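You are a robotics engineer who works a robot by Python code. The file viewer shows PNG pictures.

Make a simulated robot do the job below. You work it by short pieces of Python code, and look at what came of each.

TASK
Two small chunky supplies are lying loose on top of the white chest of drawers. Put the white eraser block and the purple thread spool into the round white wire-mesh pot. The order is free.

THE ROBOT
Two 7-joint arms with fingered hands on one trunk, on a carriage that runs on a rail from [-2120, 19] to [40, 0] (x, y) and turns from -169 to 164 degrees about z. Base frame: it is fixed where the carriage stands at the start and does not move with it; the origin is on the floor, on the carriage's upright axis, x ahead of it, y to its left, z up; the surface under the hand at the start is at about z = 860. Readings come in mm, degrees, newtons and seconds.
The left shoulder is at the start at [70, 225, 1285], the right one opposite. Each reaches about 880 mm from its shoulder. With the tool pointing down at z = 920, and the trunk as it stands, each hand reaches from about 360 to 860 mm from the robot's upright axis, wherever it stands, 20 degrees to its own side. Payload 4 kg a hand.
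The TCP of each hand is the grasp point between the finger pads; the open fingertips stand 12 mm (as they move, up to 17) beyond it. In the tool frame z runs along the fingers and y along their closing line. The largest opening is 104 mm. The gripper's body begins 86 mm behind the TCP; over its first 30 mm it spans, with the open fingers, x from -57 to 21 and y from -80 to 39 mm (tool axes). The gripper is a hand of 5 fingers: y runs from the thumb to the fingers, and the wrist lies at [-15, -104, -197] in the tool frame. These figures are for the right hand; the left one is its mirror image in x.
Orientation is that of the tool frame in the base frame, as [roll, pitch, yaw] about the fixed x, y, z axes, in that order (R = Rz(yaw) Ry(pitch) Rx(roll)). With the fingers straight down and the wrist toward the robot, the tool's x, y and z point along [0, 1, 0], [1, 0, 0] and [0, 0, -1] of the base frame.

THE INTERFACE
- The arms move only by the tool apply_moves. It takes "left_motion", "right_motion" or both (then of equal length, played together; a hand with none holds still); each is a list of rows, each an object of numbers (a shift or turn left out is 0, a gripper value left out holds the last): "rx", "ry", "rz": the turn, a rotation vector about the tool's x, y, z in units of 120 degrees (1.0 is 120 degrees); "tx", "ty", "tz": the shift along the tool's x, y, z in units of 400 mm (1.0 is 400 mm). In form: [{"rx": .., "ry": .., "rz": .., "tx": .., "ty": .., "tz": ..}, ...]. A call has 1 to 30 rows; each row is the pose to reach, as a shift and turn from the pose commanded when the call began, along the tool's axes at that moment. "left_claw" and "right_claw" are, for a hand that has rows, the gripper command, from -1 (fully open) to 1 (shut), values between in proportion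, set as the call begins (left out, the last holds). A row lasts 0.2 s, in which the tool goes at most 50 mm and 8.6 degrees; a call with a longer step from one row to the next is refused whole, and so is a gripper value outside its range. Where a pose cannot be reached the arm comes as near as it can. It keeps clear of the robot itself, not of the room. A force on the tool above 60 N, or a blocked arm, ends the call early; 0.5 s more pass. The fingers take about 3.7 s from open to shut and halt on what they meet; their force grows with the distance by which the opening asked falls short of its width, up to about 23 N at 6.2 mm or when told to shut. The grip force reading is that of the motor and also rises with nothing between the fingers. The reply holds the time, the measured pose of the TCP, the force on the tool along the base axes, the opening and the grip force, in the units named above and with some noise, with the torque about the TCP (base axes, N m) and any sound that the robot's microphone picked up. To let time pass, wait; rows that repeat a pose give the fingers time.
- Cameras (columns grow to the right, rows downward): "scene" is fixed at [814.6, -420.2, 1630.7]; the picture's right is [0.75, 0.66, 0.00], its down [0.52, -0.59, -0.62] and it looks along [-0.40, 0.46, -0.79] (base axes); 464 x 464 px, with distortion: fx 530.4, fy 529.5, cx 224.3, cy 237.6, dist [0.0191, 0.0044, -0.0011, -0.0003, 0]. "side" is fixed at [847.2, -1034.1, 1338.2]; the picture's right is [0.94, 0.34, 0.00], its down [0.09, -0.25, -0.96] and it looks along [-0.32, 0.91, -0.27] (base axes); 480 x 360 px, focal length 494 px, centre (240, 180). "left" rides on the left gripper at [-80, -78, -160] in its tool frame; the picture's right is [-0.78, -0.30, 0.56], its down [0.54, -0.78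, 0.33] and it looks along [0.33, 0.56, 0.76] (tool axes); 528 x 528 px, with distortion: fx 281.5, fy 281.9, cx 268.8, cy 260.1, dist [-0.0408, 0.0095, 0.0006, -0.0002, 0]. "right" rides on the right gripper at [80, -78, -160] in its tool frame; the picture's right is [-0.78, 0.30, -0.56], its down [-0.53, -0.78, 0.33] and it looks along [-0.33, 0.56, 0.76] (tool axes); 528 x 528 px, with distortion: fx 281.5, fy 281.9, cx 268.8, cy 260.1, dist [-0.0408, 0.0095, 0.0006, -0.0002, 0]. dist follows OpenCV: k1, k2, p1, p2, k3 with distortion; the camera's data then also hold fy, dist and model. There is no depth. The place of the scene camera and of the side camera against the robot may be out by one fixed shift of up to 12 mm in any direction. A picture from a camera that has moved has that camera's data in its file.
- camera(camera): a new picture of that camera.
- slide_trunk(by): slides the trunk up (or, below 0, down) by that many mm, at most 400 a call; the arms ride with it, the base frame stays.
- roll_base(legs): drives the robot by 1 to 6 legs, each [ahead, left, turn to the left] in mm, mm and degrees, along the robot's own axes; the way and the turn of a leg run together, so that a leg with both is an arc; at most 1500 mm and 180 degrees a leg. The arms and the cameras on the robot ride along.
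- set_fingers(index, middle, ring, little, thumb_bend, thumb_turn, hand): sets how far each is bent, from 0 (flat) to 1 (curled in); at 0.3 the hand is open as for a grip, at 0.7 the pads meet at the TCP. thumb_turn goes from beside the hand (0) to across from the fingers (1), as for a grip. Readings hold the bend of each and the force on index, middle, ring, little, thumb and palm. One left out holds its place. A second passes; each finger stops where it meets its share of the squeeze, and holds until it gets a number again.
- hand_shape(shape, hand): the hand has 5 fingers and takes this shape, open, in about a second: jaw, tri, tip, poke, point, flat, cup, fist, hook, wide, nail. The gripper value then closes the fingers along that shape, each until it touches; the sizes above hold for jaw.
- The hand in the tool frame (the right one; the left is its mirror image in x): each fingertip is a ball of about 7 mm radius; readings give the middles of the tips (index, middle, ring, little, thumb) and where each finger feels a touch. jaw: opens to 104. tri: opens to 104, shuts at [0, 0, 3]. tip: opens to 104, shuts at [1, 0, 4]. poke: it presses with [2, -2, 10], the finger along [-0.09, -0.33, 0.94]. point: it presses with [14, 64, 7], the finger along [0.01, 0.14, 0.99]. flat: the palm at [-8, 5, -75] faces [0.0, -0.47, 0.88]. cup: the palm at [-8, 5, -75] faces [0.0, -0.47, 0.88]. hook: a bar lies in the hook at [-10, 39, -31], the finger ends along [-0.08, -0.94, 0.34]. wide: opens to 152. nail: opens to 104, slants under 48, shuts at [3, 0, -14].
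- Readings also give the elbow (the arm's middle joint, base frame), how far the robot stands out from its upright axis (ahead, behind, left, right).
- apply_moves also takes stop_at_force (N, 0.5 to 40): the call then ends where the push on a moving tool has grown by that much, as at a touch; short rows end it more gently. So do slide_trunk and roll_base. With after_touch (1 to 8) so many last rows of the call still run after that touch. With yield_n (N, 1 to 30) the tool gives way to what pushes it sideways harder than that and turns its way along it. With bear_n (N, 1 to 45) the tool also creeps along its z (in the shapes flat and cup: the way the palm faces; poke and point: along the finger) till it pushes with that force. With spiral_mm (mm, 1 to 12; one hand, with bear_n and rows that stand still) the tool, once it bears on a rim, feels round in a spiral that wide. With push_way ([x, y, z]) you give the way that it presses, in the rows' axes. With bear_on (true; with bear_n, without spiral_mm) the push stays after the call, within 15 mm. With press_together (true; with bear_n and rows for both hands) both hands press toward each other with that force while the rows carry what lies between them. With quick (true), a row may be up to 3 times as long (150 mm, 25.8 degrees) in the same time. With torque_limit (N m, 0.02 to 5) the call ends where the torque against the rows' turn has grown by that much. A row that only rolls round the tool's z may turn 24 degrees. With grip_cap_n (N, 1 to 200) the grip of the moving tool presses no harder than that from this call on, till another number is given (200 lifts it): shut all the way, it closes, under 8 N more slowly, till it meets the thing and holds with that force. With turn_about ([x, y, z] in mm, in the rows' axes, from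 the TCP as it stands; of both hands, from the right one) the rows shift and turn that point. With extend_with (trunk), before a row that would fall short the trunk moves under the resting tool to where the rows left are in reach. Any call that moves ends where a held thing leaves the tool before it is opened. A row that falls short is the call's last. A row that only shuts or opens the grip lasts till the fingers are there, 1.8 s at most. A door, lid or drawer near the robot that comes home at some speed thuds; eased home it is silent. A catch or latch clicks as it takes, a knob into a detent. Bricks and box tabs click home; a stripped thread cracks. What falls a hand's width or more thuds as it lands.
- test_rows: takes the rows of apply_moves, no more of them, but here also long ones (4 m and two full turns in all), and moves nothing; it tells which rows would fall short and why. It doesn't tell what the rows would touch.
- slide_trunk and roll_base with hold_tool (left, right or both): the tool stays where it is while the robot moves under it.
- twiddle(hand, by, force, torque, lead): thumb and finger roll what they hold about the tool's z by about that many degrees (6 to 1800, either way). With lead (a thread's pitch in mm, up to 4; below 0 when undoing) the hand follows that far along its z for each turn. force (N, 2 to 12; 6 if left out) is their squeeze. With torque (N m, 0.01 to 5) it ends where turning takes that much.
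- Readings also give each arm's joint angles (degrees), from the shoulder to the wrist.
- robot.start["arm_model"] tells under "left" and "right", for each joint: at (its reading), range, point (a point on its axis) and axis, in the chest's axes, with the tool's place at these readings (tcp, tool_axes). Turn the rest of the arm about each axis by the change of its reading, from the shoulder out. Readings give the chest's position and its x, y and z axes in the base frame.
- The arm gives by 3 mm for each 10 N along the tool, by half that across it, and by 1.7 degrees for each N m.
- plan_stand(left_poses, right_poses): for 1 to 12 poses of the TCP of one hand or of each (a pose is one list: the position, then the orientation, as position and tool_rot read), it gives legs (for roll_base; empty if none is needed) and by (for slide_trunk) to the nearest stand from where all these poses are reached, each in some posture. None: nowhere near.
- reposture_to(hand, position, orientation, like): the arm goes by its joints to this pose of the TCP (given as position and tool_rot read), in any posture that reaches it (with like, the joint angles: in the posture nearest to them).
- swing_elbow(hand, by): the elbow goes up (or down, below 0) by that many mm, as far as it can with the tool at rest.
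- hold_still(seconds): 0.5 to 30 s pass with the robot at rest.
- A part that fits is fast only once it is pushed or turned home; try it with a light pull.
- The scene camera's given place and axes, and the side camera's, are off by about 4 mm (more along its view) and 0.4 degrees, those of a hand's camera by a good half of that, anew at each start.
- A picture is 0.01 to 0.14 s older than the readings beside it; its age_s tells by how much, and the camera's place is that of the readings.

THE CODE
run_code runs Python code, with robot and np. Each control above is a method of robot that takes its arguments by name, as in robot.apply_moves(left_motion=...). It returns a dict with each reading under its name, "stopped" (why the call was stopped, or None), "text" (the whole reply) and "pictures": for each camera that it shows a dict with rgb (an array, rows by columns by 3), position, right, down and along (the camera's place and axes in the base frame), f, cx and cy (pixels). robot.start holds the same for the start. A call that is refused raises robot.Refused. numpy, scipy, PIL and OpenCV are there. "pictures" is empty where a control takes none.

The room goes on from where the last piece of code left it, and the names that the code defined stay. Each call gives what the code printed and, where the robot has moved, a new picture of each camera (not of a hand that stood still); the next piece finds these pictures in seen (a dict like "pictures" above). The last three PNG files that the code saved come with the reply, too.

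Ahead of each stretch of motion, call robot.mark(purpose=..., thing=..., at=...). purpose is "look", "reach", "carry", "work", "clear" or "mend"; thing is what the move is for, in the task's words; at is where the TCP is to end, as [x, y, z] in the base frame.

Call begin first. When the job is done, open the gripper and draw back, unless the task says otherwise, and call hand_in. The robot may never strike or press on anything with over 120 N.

Request:
begin()

```text
The code runs in /workdir/runs/start0.
t: 0.0
left_position: [580.9, 229.8, 1191.9]
left_tool_rot: [180.0, 0.1, 90.0]
left_wrist_force: [-0.6, 0.0, 0.8]
left_ft_torque: [-0.01, 0.0, 0.0]
left_width: 103.6
left_grasp_force: 0.0
left_shape: jaw
left_bend: [0.3, 0.3, 0.3, 0.3, 0.3, 0.97]
left_finger forces: [0.1, 0.1, 0.0, 0.0, 0.0, 0.1]
left_fingertips: [[-5.9, 58.0, 3.1], [11.1, 58.8, 4.5], [27.7, 60.9, -0.4], [42.9, 57.5, -18.6], [-0.1, -59.2, 1.4]]
left_joint angles: [56.4, 26.7, -19.4, 108.0, 34.4, -115.1, 27.7]
left_elbow: [337.2, 371.8, 1133.5]
right_position: [555.6, -288.0, 1153.0]
right_tool_rot: [179.9, 0.0, 90.0]
right_wrist_force: [0.8, -0.3, 0.0]
right_ft_torque: [-0.02, 0.0, -0.03]
right_width: 103.8
right_grasp_force: 0.1
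right_shape: jaw
right_bend: [0.3, 0.3, 0.3, 0.3, 0.3, 0.97]
right_finger forces: [0.1, 0.0, 0.0, 0.0, 0.0, 0.1]
right_fingertips: [[6.3, 57.4, 3.0], [-10.8, 58.9, 4.0], [-27.6, 58.8, 0.4], [-42.5, 56.9, -19.1], [-0.4, -59.2, 2.9]]
right_joint angles: [57.9, 55.2, -36.8, 114.0, -124.0, 93.3, -139.7]
right_elbow: [253.7, -496.2, 1190.9]
trunk travel left (down, up): [-780.0, 160.0]
robot x, y, heading: [-0.1, 3.4, -0.0]
stands out: [657.0, 2341.0, 446.0, 578.0]
chest position: [0.4, -0.0, 1284.9]
chest axes: [[1.0, 0.0, 0.0], [0.0, 1.0, 0.0], [0.0, 0.0, 1.0]]
at 0 s; pictures: scene, right, left, side
```

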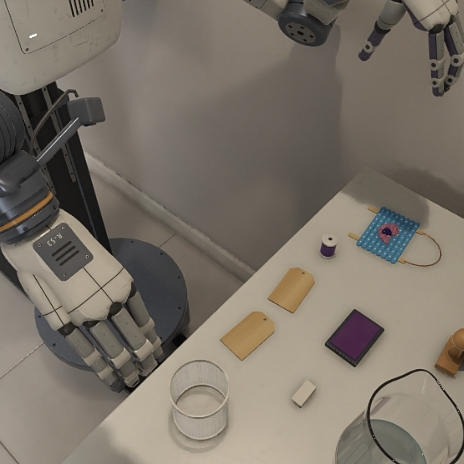

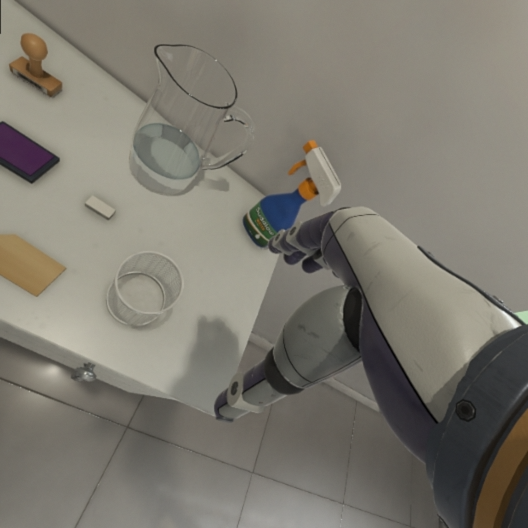

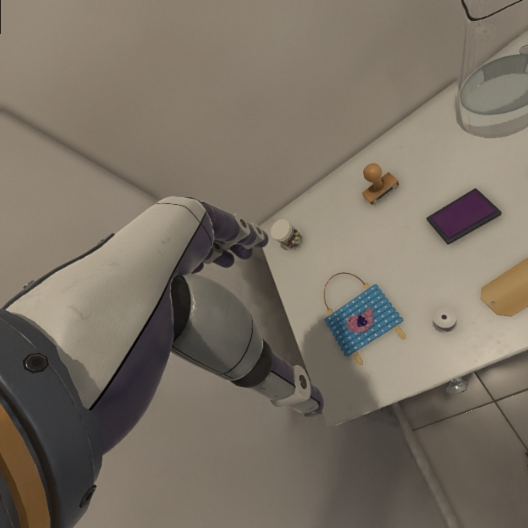

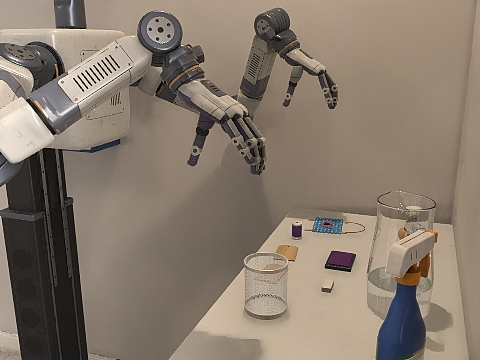

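```python
import cv2, numpy as np
from PIL import Image
S=robot.start
print(S.keys())
for k,p in S['pictures'].items():
    print(k,{a:(b if a!='rgb' else b.shape) for a,b in p.items()})
print(S['arm_model'])
def crop(p,x0,y0,x1,y1,s,name):
    im=Image.fromarray(np.asarray(p['rgb']).astype(np.uint8)).crop((x0,y0,x1,y1)).resize(((x1-x0)*s,(y1-y0)*s),Image.BICUBIC)
    im.save(name)
P=S['pictures']
crop(P['scene'],150,200,464,464,4,'a.png')
crop(P['right'],0,120,260,380,4,'b.png')
crop(P['side'],220,180,460,360,5,'c.png')
```

```text
dict_keys(['stopped', 'text', 't', 'left_position', 'left_tool_rot', 'left_wrist_force', 'left_ft_torque', 'left_width', 'left_grasp_force', 'left_shape', 'left_bend', 'left_finger forces', 'left_fingertips', 'left_joint angles', 'left_elbow', 'right_position', 'right_tool_rot', 'right_wrist_force', 'right_ft_torque', 'right_width', 'right_grasp_force', 'right_shape', 'right_bend', 'right_finger forces', 'right_fingertips', 'right_joint angles', 'right_elbow', 'trunk travel left (down, up)', 'robot x, y, heading', 'stands out', 'chest position', 'chest axes', 'pictures', 'arm_model'])
scene {'position': array([ 814.6, -420.2, 1630.7]), 'right': array([0.7541, 0.6568, 0.    ]), 'down': array([ 0.5174, -0.594 , -0.616 ]), 'along': array([-0.4046,  0.4645, -0.7877]), 'f': 530.4, 'cx': 224.3, 'cy': 237.6, 'fy': 529.5, 'dist': array([ 0.0191,  0.0044, -0.0011, -0.0003,  0.    ]), 'model': 'radial', 'age_s': 0.092, 'rgb': (464, 464, 3)}
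right {'position': array([ 476.8, -206.6, 1312.3]), 'right': array([ 0.2965, -0.7765,  0.5559]), 'down': array([-0.7771, -0.5346, -0.3324]), 'along': array([ 0.5553, -0.3335, -0.7618]), 'f': 281.5, 'cx': 268.8, 'cy': 260.1, 'fy': 281.9, 'dist': array([-0.0408,  0.0095,  0.0006, -0.0002,  0.    ]), 'model': 'radial', 'age_s': 0.022, 'rgb': (528, 528, 3)}
left {'position': array([ 504.4,  147.3, 1351.5]), 'right': array([-0.2963, -0.7764, -0.5562]), 'down': array([-0.7772,  0.5345, -0.3321]), 'along': array([ 0.5551,  0.3339, -0.7617]), 'f': 281.5, 'cx': 268.8, 'cy': 260.1, 'fy': 281.9, 'dist': array([-0.0408,  0.0095,  0.0006, -0.0002,  0.    ]), 'model': 'radial', 'age_s': 0.027, 'rgb': (528, 528, 3)}
side {'position': array([  847.2, -1034.1,  1338.2]), 'right': array([0.9417, 0.3366, 0.    ]), 'down': array([ 0.0894, -0.2502, -0.9641]), 'along': array([-0.3245,  0.9078, -0.2657]), 'f': 494.5, 'cx': 240.0, 'cy': 180.0, 'age_s': 0.112, 'rgb': (360, 480, 3)}
{'left': {'at': [56.41, 26.75, -19.4, 108.03, 34.36, -115.13, 27.73], 'range': [[-66.0, 170.0], [-23.0, 147.0], [-147.0, 147.0], [2.0, 144.0], [-164.0, 164.0], [-115.0, 115.0], [-172.0, 172.0]], 'point': [[70.0, 155.0, 0.0], [70.0, 225.0, 0.0], [145.8, 270.9, -50.4], [335.8, 372.1, -153.9], [393.3, 335.7, -74.9], [477.0, 244.0, 103.9], [510.1, 243.9, 59.9]], 'axis': [[0.0, -1.0, 0.0], [0.5533, 0.0, 0.833], [-0.7439, -0.4501, 0.4941], [0.1698, -0.8423, -0.5116], [-0.3844, 0.4214, -0.8214], [-0.372, -0.885, -0.28], [-0.6017, 0.0002, 0.7987]], 'slides': [False, False, False, False, False, False, False], 'tcp': [581.4, 228.9, -93.4], 'tool_axes': [[0.0003, 1.0, 0.0], [1.0, -0.0003, -0.0002], [-0.0002, 0.0, -1.0]]}, 'right': {'at': [57.86, 55.22, -36.78, 114.0, -123.97, 93.28, -139.67], 'range': [[-66.0, 170.0], [-23.0, 147.0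], [-147.0, 147.0], [2.0, 144.0], [-164.0, 164.0], [-115.0, 115.0], [-172.0, 172.0]], 'point': [[70.0, -155.0, 0.0], [70.0, -225.0, 0.0], [119.2, -308.8, -31.0], [251.0, -497.4, -94.9], [325.4, -443.5, -45.4], [450.2, -302.9, 64.3], [483.3, -302.9, 20.4]], 'axis': [[0.0, -1.0, 0.0], [-0.532, 0.0, -0.8467], [0.483, -0.8213, -0.3035], [-0.2385, -0.4569, 0.8569], [0.5733, 0.646, 0.504], [-0.5168, 0.7624, -0.3894], [0.602, 0.0002, -0.7985]], 'slides': [False, False, False, False, False, False, False], 'tcp': [554.6, -287.9, -132.9], 'tool_axes': [[0.0, 1.0, 0.0002], [1.0, 0.0, 0.0002], [0.0002, 0.0002, -1.0]]}}
at 0 s; pictures: a.png, b.png, c.png
```

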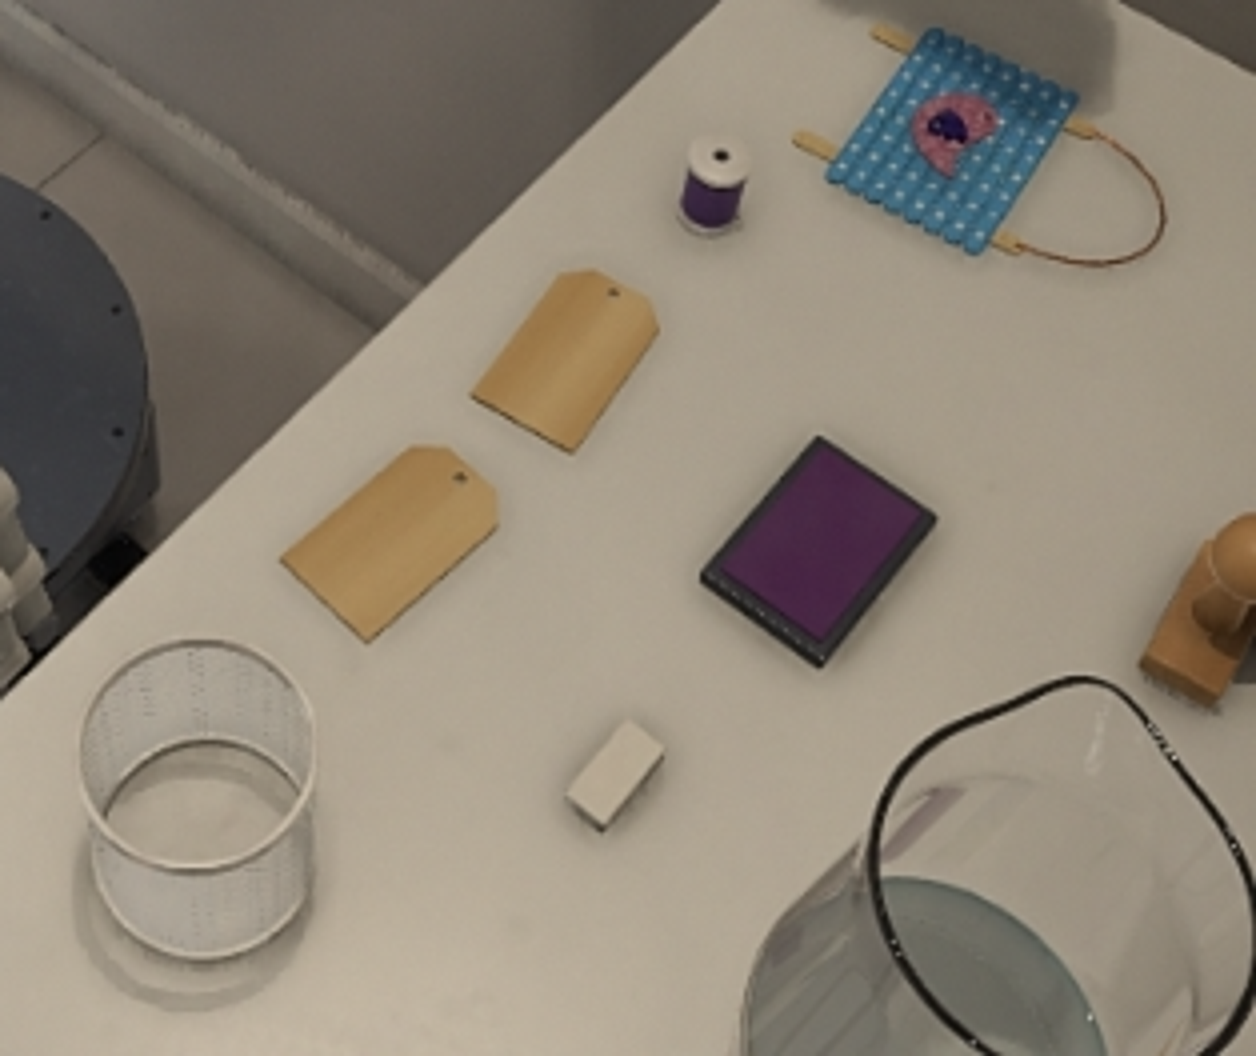

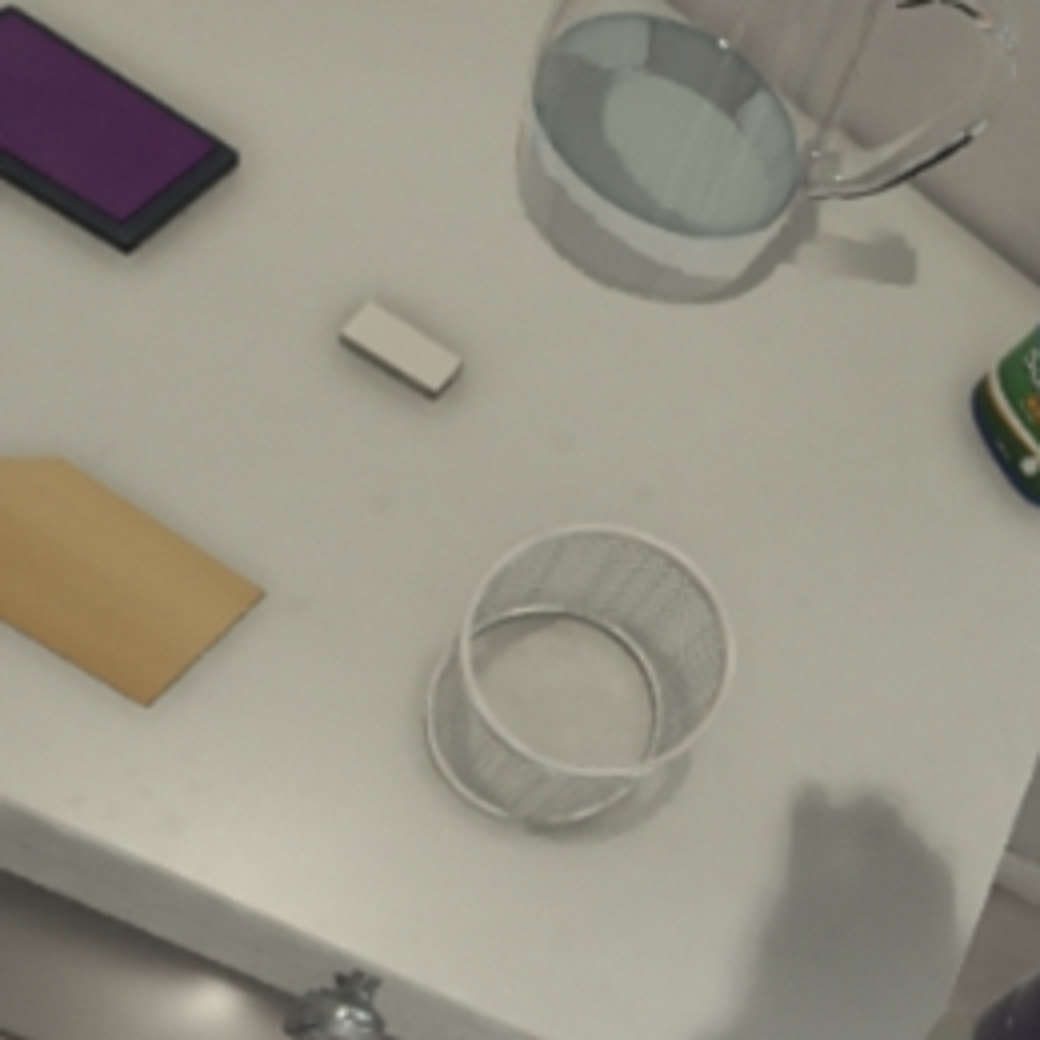

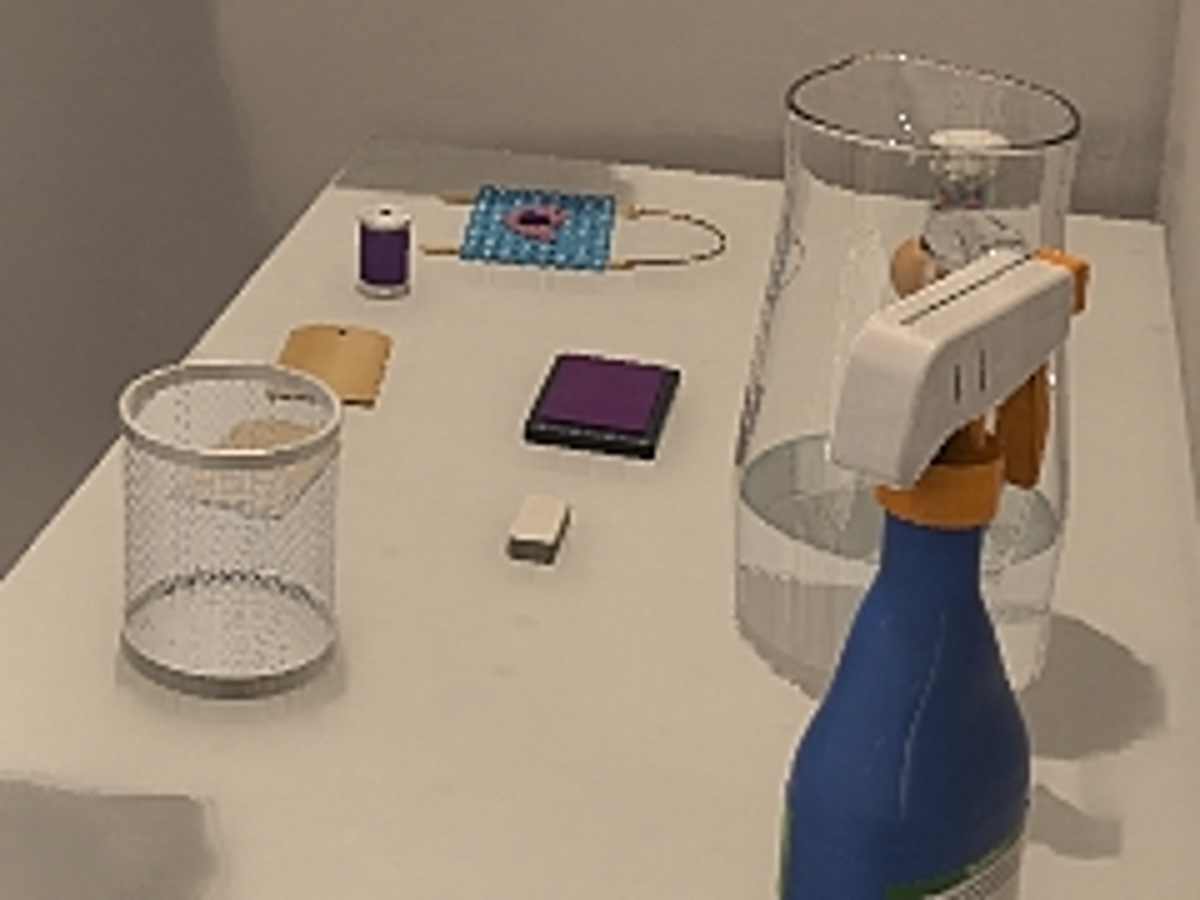

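```python
def K(p):
    return np.array([[p['f'],0,p['cx']],[0,p.get('fy',p['f']),p['cy']],[0,0,1.]]), np.array(p.get('dist',np.zeros(5)),float)
def Rc(p): return np.array([p['right'],p['down'],p['along']],float)
def ray(p,uv):
    k,d=K(p); n=cv2.undistortPoints(np.array([[uv]],float),k,d)[0,0]
    v=Rc(p).T@np.array([n[0],n[1],1.]); return np.array(p['position'],float), v/np.linalg.norm(v)
def onz(p,uv,z):
    o,v=ray(p,uv); return o+v*(z-o[2])/v[2]
def proj(p,X):
    X=np.atleast_2d(np.array(X,float)); k,d=K(p)
    c=(X-np.array(p['position']))@Rc(p).T
    return cv2.projectPoints(c,np.zeros(3),np.zeros(3),k,d)[0][:,0]
def tri(obs):
    A=np.zeros((3,3));b=np.zeros(3)
    for p,uv in obs:
        o,v=ray(p,uv);M=np.eye(3)-np.outer(v,v);A+=M;b+=M@o
    X=np.linalg.solve(A,b)
    return X,[np.round(proj(p,X)[0]-uv,1) for p,uv in obs]
def avg(cam,n=8):
    ps=[robot.camera(camera=cam)['pictures'][cam] for _ in range(n)]
    p=dict(ps[-1]); p['rgb']=np.mean([q['rgb'] for q in ps],0)
    for k in ('position','right','down','along'): p[k]=np.mean([q[k] for q in ps],0)
    return p
def tiles(items,name,size=480):
    ims=[]
    for p,cx,cy,h in items:
        im=Image.fromarray(np.asarray(p['rgb']).astype(np.uint8)).crop((cx-h,cy-h,cx+h,cy+h)).resize((size,size),Image.BICUBIC)
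        ims.append(np.array(im))
    Image.fromarray(np.hstack(ims)).save(name)
tiles([(P['scene'],304,393,20),(P['right'],100,207,20),(P['side'],327,285,20)],'a.png')
tiles([(P['scene'],328,246,20),(P['left'],445,319,20),(P['side'],297,230,20)],'b.png')
crop(P['left'],264,140,528,404,4,'c.png')
r=robot.camera(camera='scene'); print(r['text'])
```

```text
taken
at 0 s; pictures: a.png, b.png, c.png
```

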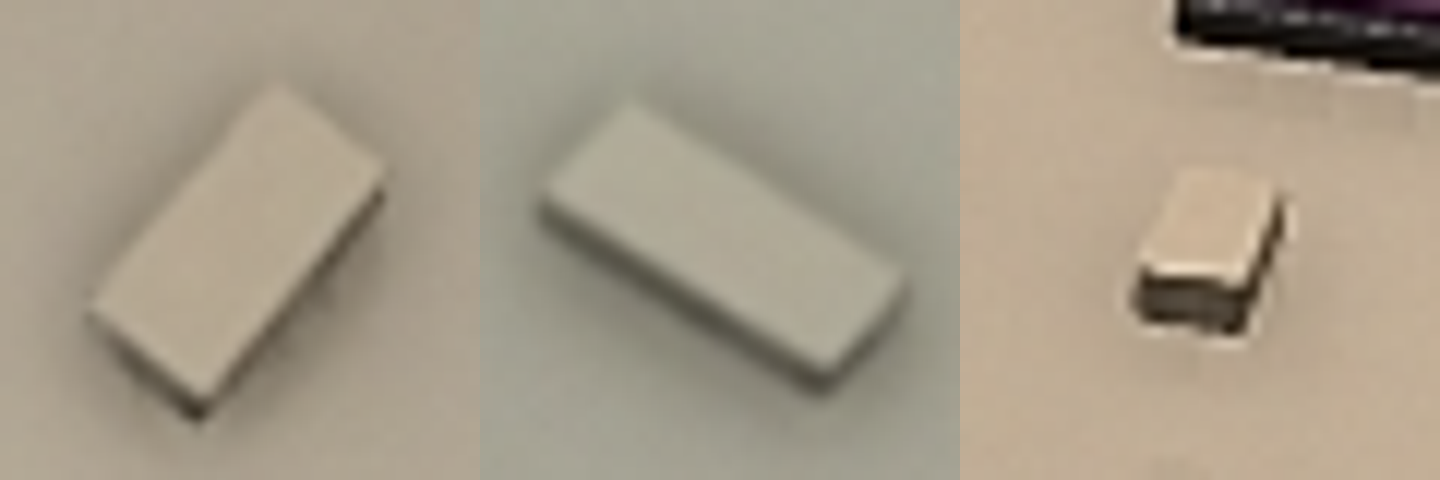

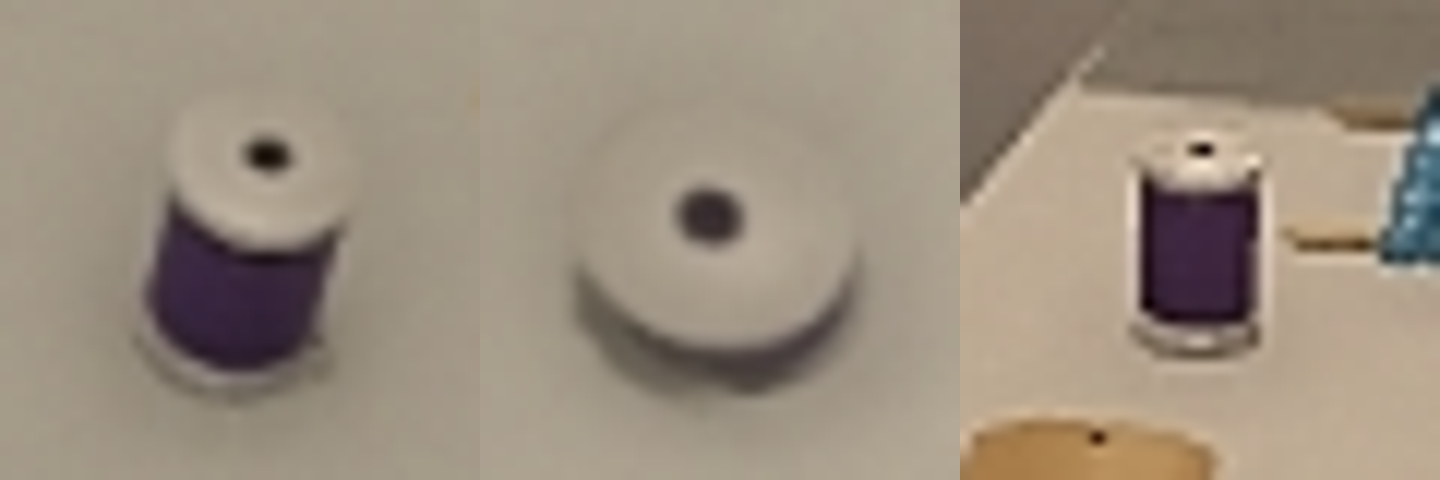

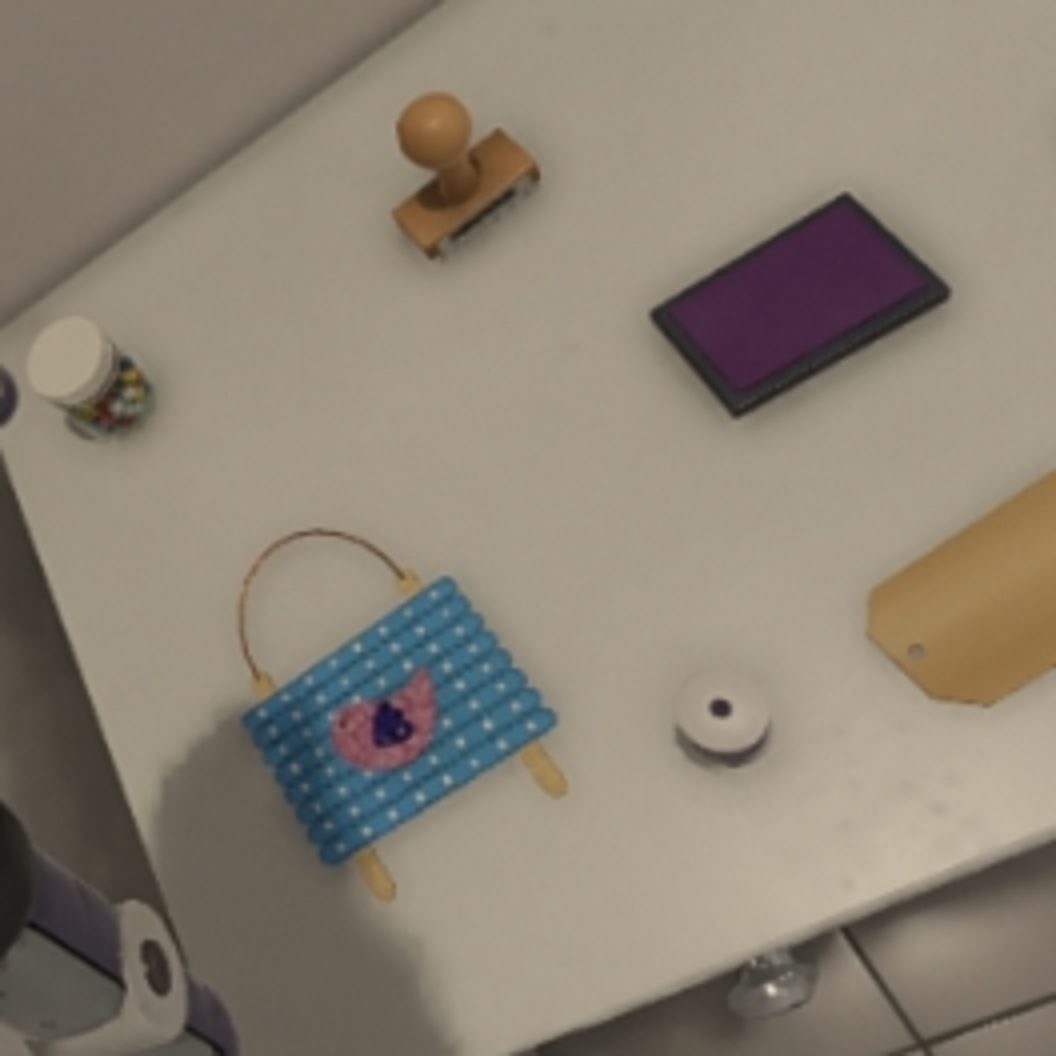

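```python
np.set_printoptions(precision=1,suppress=True)
def T(cx,cy,h,u,v,size=480): 
    s=size/(2*h); return np.array([cx-h+u/s-.5,cy-h+v/s-.5])
def C(x0,y0,s,u,v): return np.array([x0+u/s-.5,y0+v/s-.5])
sc,ri,le,si=P['scene'],P['right'],P['left'],P['side']
F={}
F['hole']={'scene':T(328,246,20,267,155),'left':T(445,319,20,709-480,216),'side':T(297,230,20,1202-960,149)}
F['e_far_left']={'scene':T(304,393,20,388,168),'right':T(100,207,20,630-480,93),'side':T(327,285,20,1282-960,178)}
F['e_near_left']={'scene':T(304,393,20,277,76),'right':T(100,207,20,538-480,188),'side':T(327,285,20,1182-960,163)}
F['e_near_right']={'scene':T(304,393,20,88,306),'right':T(100,207,20,826-480,371),'side':T(327,285,20,1138-960,264)}
F['e_far_right']={'scene':T(304,393,20,201,402),'right':T(100,207,20,908-480,271),'side':T(327,285,20,1245-960,282)}
# ink pad top corners
F['pad_far_right']={'scene':C(150,200,4,822,654),'right':C(0,120,4,236,153),'left':C(264,140,4,846,193),'side':C(220,180,5,655,440)}
F['pad_near_right']={'scene':C(150,200,4,702,570),'right':C(0,120,4,126,243),'left':C(264,140,4,949,286),'side':C(220,180,5,526,424)}
F['pad_far_left']={'scene':C(150,200,4,937,514),'right':C(0,120,4,10,5),'left':C(264,140,4,651,313),'side':C(220,180,5,681,368)}
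F['tag1_a']={'scene':C(150,200,4,368,641),'right':C(0,120,4,265,593)}
F['tag1_b']={'scene':C(150,200,4,280,559),'right':C(0,120,4,148,707)}
F['tag2_hole']={'scene':C(150,200,4,614,292),'left':C(264,140,4,916,651),'side':C(220,180,5,342,331)}
for n,o in F.items():
    X,e=tri([(P[c],uv) for c,uv in o.items()])
    print(n,X,e)
    print('    ',{c:onz(P[c],uv,X[2])[:2] for c,uv in o.items()})
```

```text
hole [583.  128.7 902.2] [array([1.5, 0.8]), array([1. , 0.8]), array([-0.6, -0.3])]
     {'scene': array([580. , 128.5]), 'left': array([584.4, 129.2]), 'side': array([584.9, 126.9])}
e_far_left [713.1 -86.8 865. ] [array([ 3.1, -2.2]), array([2.7, 2.4]), array([-0.8,  0.2])]
     {'scene': array([711.6, -92.8]), 'right': array([714.2, -81.7]), 'side': array([714.5, -85.3])}
e_near_left [695.4 -86.3 864.5] [array([ 2.9, -2. ]), array([2.7, 2. ]), array([-0.9,  0.3])]
     {'scene': array([694. , -91.8]), 'right': array([696. , -81.7]), 'side': array([697. , -84.5])}
e_near_right [ 695.2 -125.5  864. ] [array([ 3.1, -2.3]), array([2.7, 1.9]), array([-0.9,  0.4])]
     {'scene': array([ 693.8, -131.3]), 'right': array([ 695.5, -120.9]), 'side': array([ 696.6, -123.2])}
e_far_right [ 713.2 -125.7  864.2] [array([ 3.5, -2.4]), array([2.7, 2.3]), array([-0.9,  0.3])]
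     {'scene': array([ 711.4, -132. ]), 'right': array([ 714.2, -120.4]), 'side': array([ 714.7, -123.8])}
pad_far_right [737.9 -20.8 869.1] [array([ 2.4, -0.6]), array([5.6, 1.1]), array([-0.5,  3. ]), array([-1.4, -1. ])]
     {'scene': array([735.7, -24. ]), 'right': array([734.3, -14.7]), 'left': array([742. , -24.5]), 'side': array([741.6, -24.7])}
pad_near_right [682.7 -21.3 868.9] [array([ 2.1, -0.7]), array([6.5, 1.5]), array([-0.3,  3.4]), array([-0.9, -1.2])]
     {'scene': array([680.9, -24.6]), 'right': array([679.5, -14.6]), 'left': array([687., -25.]), 'side': array([685.7, -27. ])}
pad_far_left [739.1  61.9 868.4] [array([ 1.9, -1.1]), array([6.6, 1.7]), array([-0.5,  2.4]), array([-1.3, -0.7])]
     {'scene': array([737.7,  58.3]), 'right': array([735.5,  68.3]), 'left': array([742.4,  58.9]), 'side': array([742.5,  58.8])}
tag1_a [ 597.9 -124.4  854.2] [array([ 2.3, -1.6]), array([2.2, 2.6])]
     {'scene': array([ 596.8, -128.9]), 'right': array([ 599.5, -120.1])}
tag1_b [ 548.  -120.   853.6] [array([ 2.4, -1.5]), array([2.5, 2.8])]
     {'scene': array([ 546.9, -124.7]), 'right': array([ 549.7, -115.6])}
tag2_hole [578.1  63.6 863. ] [array([1.3, 1.2]), array([0.9, 1. ]), array([-0.5, -0.5])]
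     {'scene': array([574.9,  64.3]), 'left': array([579.8,  63.7]), 'side': array([580. ,  60.6])}
at 0 s; pictures: none, as the robot has not moved
```

```python
from scipy.optimize import least_squares
from scipy.spatial.transform import Rotation as Rot
def adj(p,d):
    q=dict(p); q['position']=np.array(p['position'])+d[:3]; R=Rot.from_rotvec(np.radians(d[3:6])).as_matrix()
    for k in ('right','down','along'): q[k]=R@np.array(p[k])
    return q
cams=['scene','side','right','left']
F['craft_l']={'scene':C(150,200,4,795,137),'left':C(264,140,4,562,795),'side':C(220,180,5,420,249)}
F['craft_r']={'scene':C(150,200,4,874,33),'left':C(264,140,4,389,899)}
F['bird']={'scene':C(150,200,4,947,127),'left':C(264,140,4,392,724),'side':C(220,180,5,535,219)}
names=list(F)
sig={'scene':(7,.4),'side':(7,.4),'right':(2.5,.3),'left':(2.5,.3)}
def res(x):
    r=[];Q={}
    for i,c in enumerate(cams):
        d=x[6*i:6*i+6];Q[c]=adj(P[c],d); r+=list(d[:3]/sig[c][0])+list(d[3:]/sig[c][1])
    for j,n in enumerate(names):
        X=x[24+3*j:27+3*j]
        for c,uv in F[n].items(): r+=list((proj(Q[c],X)[0]-uv)/0.5)
    return np.array(r)
x0=np.r_[np.zeros(24),np.concatenate([tri([(P[c],uv) for c,uv in F[n].items()])[0] for n in names])]
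s=least_squares(res,x0); x=s.x
print(s.cost)
Q={c:adj(P[c],x[6*i:6*i+6]) for i,c in enumerate(cams)}
np.set_printoptions(precision=2)
for i,c in enumerate(cams): print(c,x[6*i:6*i+6])
for j,n in enumerate(names): print(n,x[24+3*j:27+3*j])
rim={'scene':[C(150,200,4,*a) for a in [(200,641),(82,750),(316,750),(195,868),(115,835),(283,832),(115,672),(283,674)]],
'right':[C(0,120,4,*a) for a in [(590,527),(465,645),(732,655),(605,773),(510,735),(690,742),(690,562),(505,560)]],
'side':[C(220,180,5,*a) for a in [(123,408),(339,410),(230,366),(230,455)]]}
bot={'scene':[C(150,200,4,*a) for a in [(200,957),(205,740),(125,925),(285,915)]],
'right':[C(0,120,4,*a) for a in [(430,715),(540,610),(659,715),(555,824),(465,793)]],
'side':[C(220,180,5,*a) for a in [(123,632),(336,632),(230,680)]]}
def circ(obs,c0):
    def f(c): return [np.linalg.norm(onz(Q[k],uv,c[2])[:2]-c[:2])-c[3] for k in obs for uv in obs[k]]
    s=least_squares(f,c0); return s.x,s.fun
print(circ(rim,[600,-220,950,40])); print(circ(bot,[600,-220,860,40]))
jug={'scene':[C(150,200,4,*a) for a in [(873,850),(900,965),(915,760),(1250,900),(1200,800)]],
'side':[C(220,180,5,*a) for a in [(790,100),(1078,122),(950,148)]],
'right':[np.array(a,float) for a in [(236,92),(220,107),(190,90),(215,59)]]}
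print(circ(jug,[830,-150,1070,55]))
print('spout',tri([(Q['scene'],C(150,200,4,1085,678)),(Q['right'],np.array([156,46.])),(Q['side'],C(220,180,5,880,55))]))
jb={'right':[C(0,120,4,*a) for a in [(535,90),(620,15),(797,160),(710,236),(590,185)]],'side':[C(220,180,5,*a) for a in [(741,485),(1060,520),(850,557)]]}
print(circ(jb,[830,-150,920,65]))
print('spray',tri([(Q['right'],np.array([309,147.])),(Q['side'],C(220,180,5,1065,275))]),tri([(Q['right'],np.array([308,188.])),(Q['side'],C(220,180,5,940,490))]))
```

```text
9.890845596885983
scene [ 1.51  5.24 -1.72  0.08 -0.07  0.07]
side [ 0.98  5.48 -0.09  0.01  0.09  0.13]
right [ 0.62 -3.43  1.57 -0.17 -0.17 -0.27]
left [-0.93  2.06 -1.34  0.3   0.12 -0.09]
hole [582.27 133.55 902.09]
e_far_left [714.51 -88.93 869.99]
e_near_left [696.95 -88.36 869.36]
e_near_right [ 696.61 -127.31  868.77]
e_far_right [ 714.49 -127.54  869.11]
pad_far_right [738.39 -19.31 869.09]
pad_near_right [683.34 -19.51 868.76]
pad_far_left [739.73  63.5  868.22]
tag1_a [ 600.93 -125.96  859.95]
tag1_b [ 551.51 -121.4   859.01]
tag2_hole [577.33  68.73 862.96]
craft_l [587.17 198.3  858.56]
craft_r [580.3  280.18 855.57]
bird [639.88 242.55 867.18]
(array([ 609.95, -228.01,  954.44,   39.39]), array([-0.59, -1.25, -0.24, -0.32, -1.09,  0.07,  0.39, -0.55,  0.53,
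        0.8 ,  0.74,  0.9 ,  0.02,  0.72,  0.98,  0.44,  0.65, -0.39,
       -1.  , -0.82]))
(array([ 608.85, -228.17,  866.56,   40.08]), array([ 0.01, -0.72, -0.44, -0.97, -0.  ,  0.32, -0.05,  1.32,  0.23,
       -0.67,  1.01, -0.02]))
(array([ 843.56, -140.39, 1070.5 ,   48.32]), array([ 1.35,  0.79,  1.31, -0.41,  1.51,  3.5 , -1.59,  2.86, -2.78,
       -1.38, -6.53,  1.37]))
spout (array([ 819.81,  -80.86, 1071.44]), [array([2.3, 0.6]), array([-0.,  3.]), array([-0.4, -1.1])])
(array([ 841.98, -136.92,  914.8 ,   55.87]), array([ 0.21, -0.71, -0.62,  0.21, -0.75,  0.88,  1.03, -0.24]))
spray (array([ 882.21, -313.72, 1074.07]), [array([ 0.4, -0.8]), array([-0.6,  0.7])]) (array([ 856.44, -359.37, 1027.03]), [array([-0.6,  1.7]), array([ 1.6, -1.4])])
at 0 s; pictures: none, as the robot has not moved
```

```python
crop(P['side'],130,0,350,190,5,'a.png')
crop(P['scene'],0,200,200,400,5,'b.png')
def Rm(rpy): return Rot.from_euler('xyz',rpy,degrees=True).as_matrix()
def rowsfrom(p0,R0,poses):
    out=[]
    for p,R in poses:
        t=R0.T@(np.array(p)-p0)/400; r=np.degrees(Rot.from_matrix(R0.T@R).as_rotvec())/120
        out.append(dict(tx=float(t[0]),ty=float(t[1]),tz=float(t[2]),rx=float(r[0]),ry=float(r[1]),rz=float(r[2])))
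    return out
p0=np.array(S['right_position']);R0=Rm([180,0,90])
r=robot.test_rows(right_motion=rowsfrom(p0,R0,[([705,-108,960],R0),([705,-108,873],R0),([705,-108,1000],R0),([609,-228,1000],R0),([609,-228,940],R0),([609,-228,1000],R0),([582,133,980],Rm([180,0,120])),([582,133,892],Rm([180,0,120]))]))
print(r['text'])
```

```text
every row is in reach
right fingertips at the last pose, as now bent (base frame): [[628.0, 167.0, 888.0], [638.0, 153.0, 887.0], [646.0, 138.0, 891.0], [652.0, 124.0, 910.0], [530.0, 104.0, 889.0]]
at 0 s; pictures: scene, side, a.png, b.png
```

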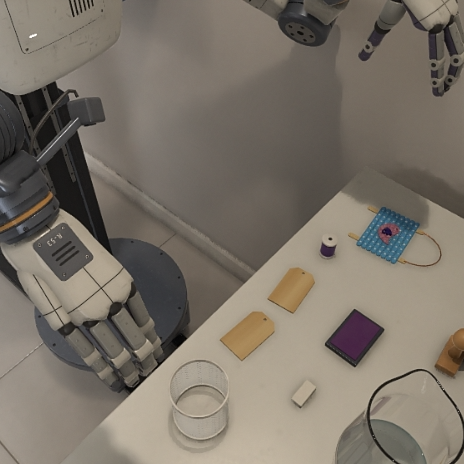

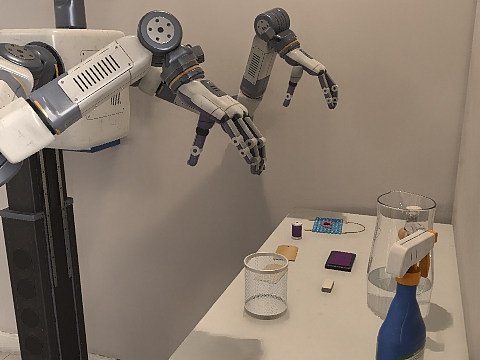

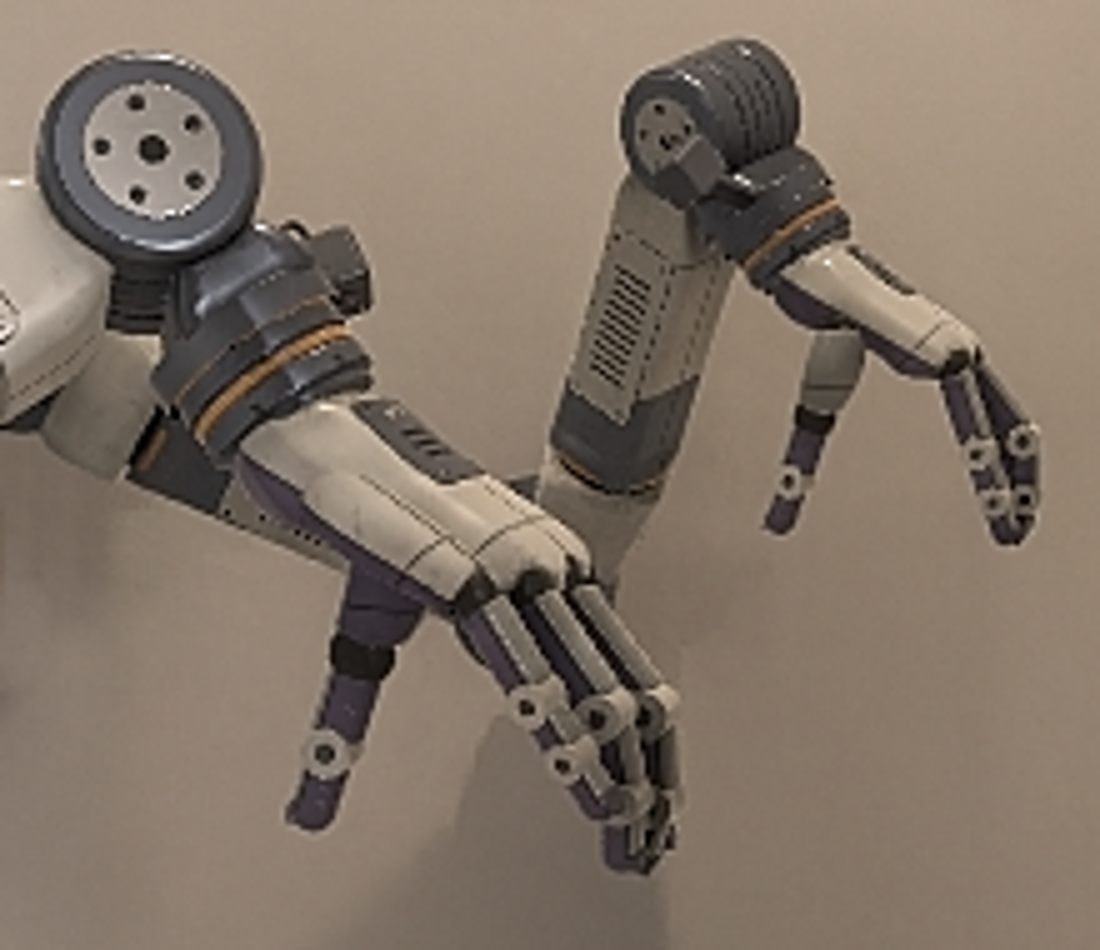

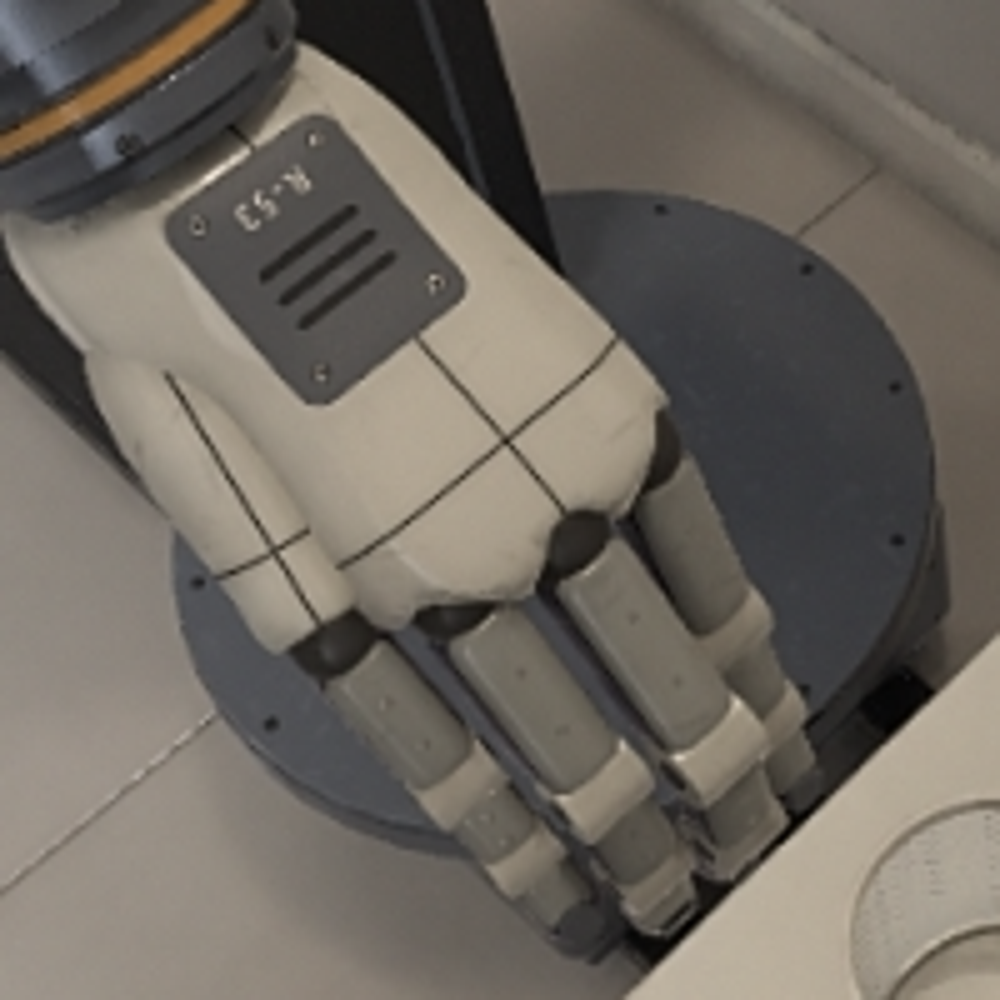

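```python
from scipy.spatial.transform import Slerp
from math import comb
cmd={'p':np.array([555.2,-288.0,1152.4]),'R':Rm([180,0,90])}
def claw(w): return float(np.clip(1-2*w/104,-1,1))
def bez(ctrl,m=400):
    ctrl=np.array(ctrl,float);n=len(ctrl)-1;t=np.linspace(0,1,m)[:,None]
    return sum(comb(n,i)*t**i*(1-t)**(n-i)*ctrl[i] for i in range(n+1))
def plan(ctrl,R1=None,n=None,vmax=40,pts=None):
    if pts is None: pts=bez([cmd['p']]+list(ctrl))
    L=np.r_[0,np.cumsum(np.linalg.norm(np.diff(pts,axis=0),axis=1))]
    R1=cmd['R'] if R1 is None else R1
    ang=np.degrees(Rot.from_matrix(cmd['R'].T@R1).magnitude())
    if n is None: n=int(max(3,np.ceil(1.5*L[-1]/vmax),np.ceil(1.5*ang/7)))
    sl=Slerp([0,1],Rot.from_matrix([cmd['R'],R1]));out=[]
    for i in range(1,n+1):
        u=i/n;s=3*u*u-2*u**3
        out.append((np.array([np.interp(s*L[-1],L,pts[:,k]) for k in range(3)]),sl(min(s,1)).as_matrix()))
    return out
def show(r):
    print('t',r['t'],'stopped',r['stopped'])
    for l in r['text'].split('\n'):
        if not l.startswith(('left_','chest axes','stands','t:')): print('  ',l)
def go(poses,**kw):
    r=robot.apply_moves(right_motion=rowsfrom(cmd['p'],cmd['R'],poses),**kw)
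    if r['stopped']: cmd['p']=np.array(r['right_position'],float); cmd['R']=Rm(r['right_tool_rot'])
    else: cmd['p'],cmd['R']=np.array(poses[-1][0],float),poses[-1][1]
    show(r); return r
robot.mark(purpose='reach',thing='white eraser block',at=[705.5,-108,874])
r=robot.hand_shape(shape='tip',hand='right'); show(r)
r=go(plan([[700,-115,1070],[705.5,-109,915]]),right_claw=claw(42))
```

```text
t 0.9 stopped None
   right_position: [555.5, -288.0, 1153.1]
   right_tool_rot: [179.9, 0.0, 90.0]
   right_wrist_force: [-0.5, 0.8, 0.4]
   right_ft_torque: [-0.01, -0.02, -0.02]
   right_width: 103.1
   right_grasp_force: 0.0
   right_shape: tip
   right_bend: [0.31, 0.9, 0.92, 0.92, 0.3, 0.97]
   right_finger forces: [0.0, 0.1, 0.0, 0.1, 0.0, 0.1]
   right_fingertips: [[1.0, 57.9, 2.7], [-8.9, -4.8, -42.1], [-25.2, -8.0, -50.6], [-36.8, -9.1, -55.9], [-0.4, -59.2, 2.9]]
   right_joint angles: [57.9, 55.2, -36.8, 114.0, -124.0, 93.3, -139.6]
   right_elbow: [253.7, -496.2, 1190.9]
   trunk travel left (down, up): [-780.0, 160.0]
   robot x, y, heading: [-0.1, 3.4, -0.0]
   chest position: [0.4, -0.0, 1284.9]
t 4.2 stopped None
   right_position: [704.6, -109.6, 914.6]
   right_tool_rot: [179.9, 0.0, 90.0]
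   right_wrist_force: [-0.1, 0.1, -0.5]
   right_ft_torque: [-0.01, 0.0, -0.01]
   right_width: 43.3
   right_grasp_force: 0.1
   right_shape: tip
   right_bend: [0.53, 0.93, 0.95, 0.96, 0.54, 1.0]
   right_finger forces: [0.0, 0.0, 0.0, 0.0, 0.0, 0.0]
   right_fingertips: [[0.3, 28.2, 3.3], [-9.3, -3.3, -47.1], [-25.0, -6.0, -54.8], [-35.8, -7.9, -62.2], [0.8, -28.6, 3.2]]
   right_joint angles: [56.7, 19.5, -61.9, 69.0, -150.4, 64.5, -133.4]
   right_elbow: [346.5, -321.0, 1115.3]
   right joints allow a turn about the tool's z of: [70.0, -30.0]
   trunk travel left (down, up): [-780.0, 160.0]
   robot x, y, heading: [-0.1, 3.4, -0.0]
   chest position: [0.5, -0.0, 1285.0]
at 4 s; pictures: scene, right, side
```

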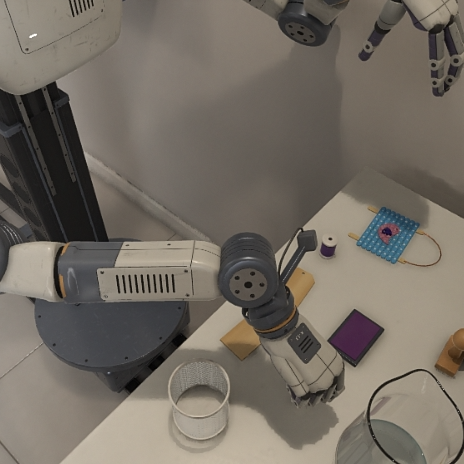

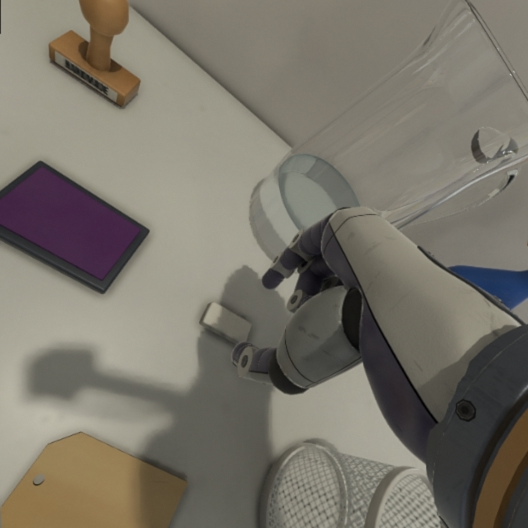

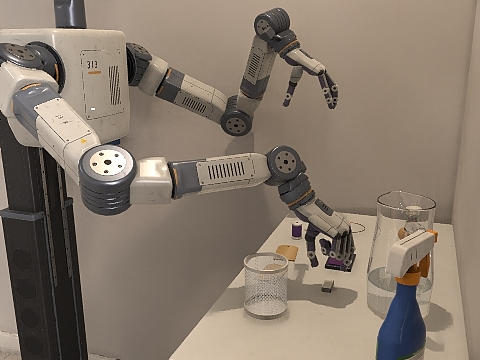

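```python
P1=dict(seen); r1=r
def overlay(p,x0,y0,x1,y1,s,name,pts=(),lines=()):
    im=np.array(Image.fromarray(np.asarray(p['rgb']).astype(np.uint8)).crop((x0,y0,x1,y1)).resize(((x1-x0)*s,(y1-y0)*s),Image.BICUBIC))
    for X in pts:
        u=(proj(p,X)[0]+.5-[x0,y0])*s; cv2.circle(im,tuple(int(round(a)) for a in u),3,(255,0,0),-1)
    for L in lines:
        u=((proj(p,L)+.5-[x0,y0])*s).round().astype(np.int32); cv2.polylines(im,[u],True,(0,255,0),1)
    Image.fromarray(im).save(name)
def tips(r): return np.array(r['right_position'])+np.array(r['right_fingertips'])@Rm(r['right_tool_rot']).T
E=np.array([x[24+3*j:27+3*j] for j in (1,2,3,4)])
overlay(P1['right'],180,240,330,390,7,'a.png',tips(r),[E])
overlay(adj(P1['side'],x[6:12]),235,185,375,325,8,'b.png',tips(r),[E])
crop(P1['right'],0,150,170,320,6,'c.png')
print(P1['right']['position'])
```

```text
[ 625.8  -28.3 1074.8]
at 4 s; pictures: a.png, b.png, c.png
```

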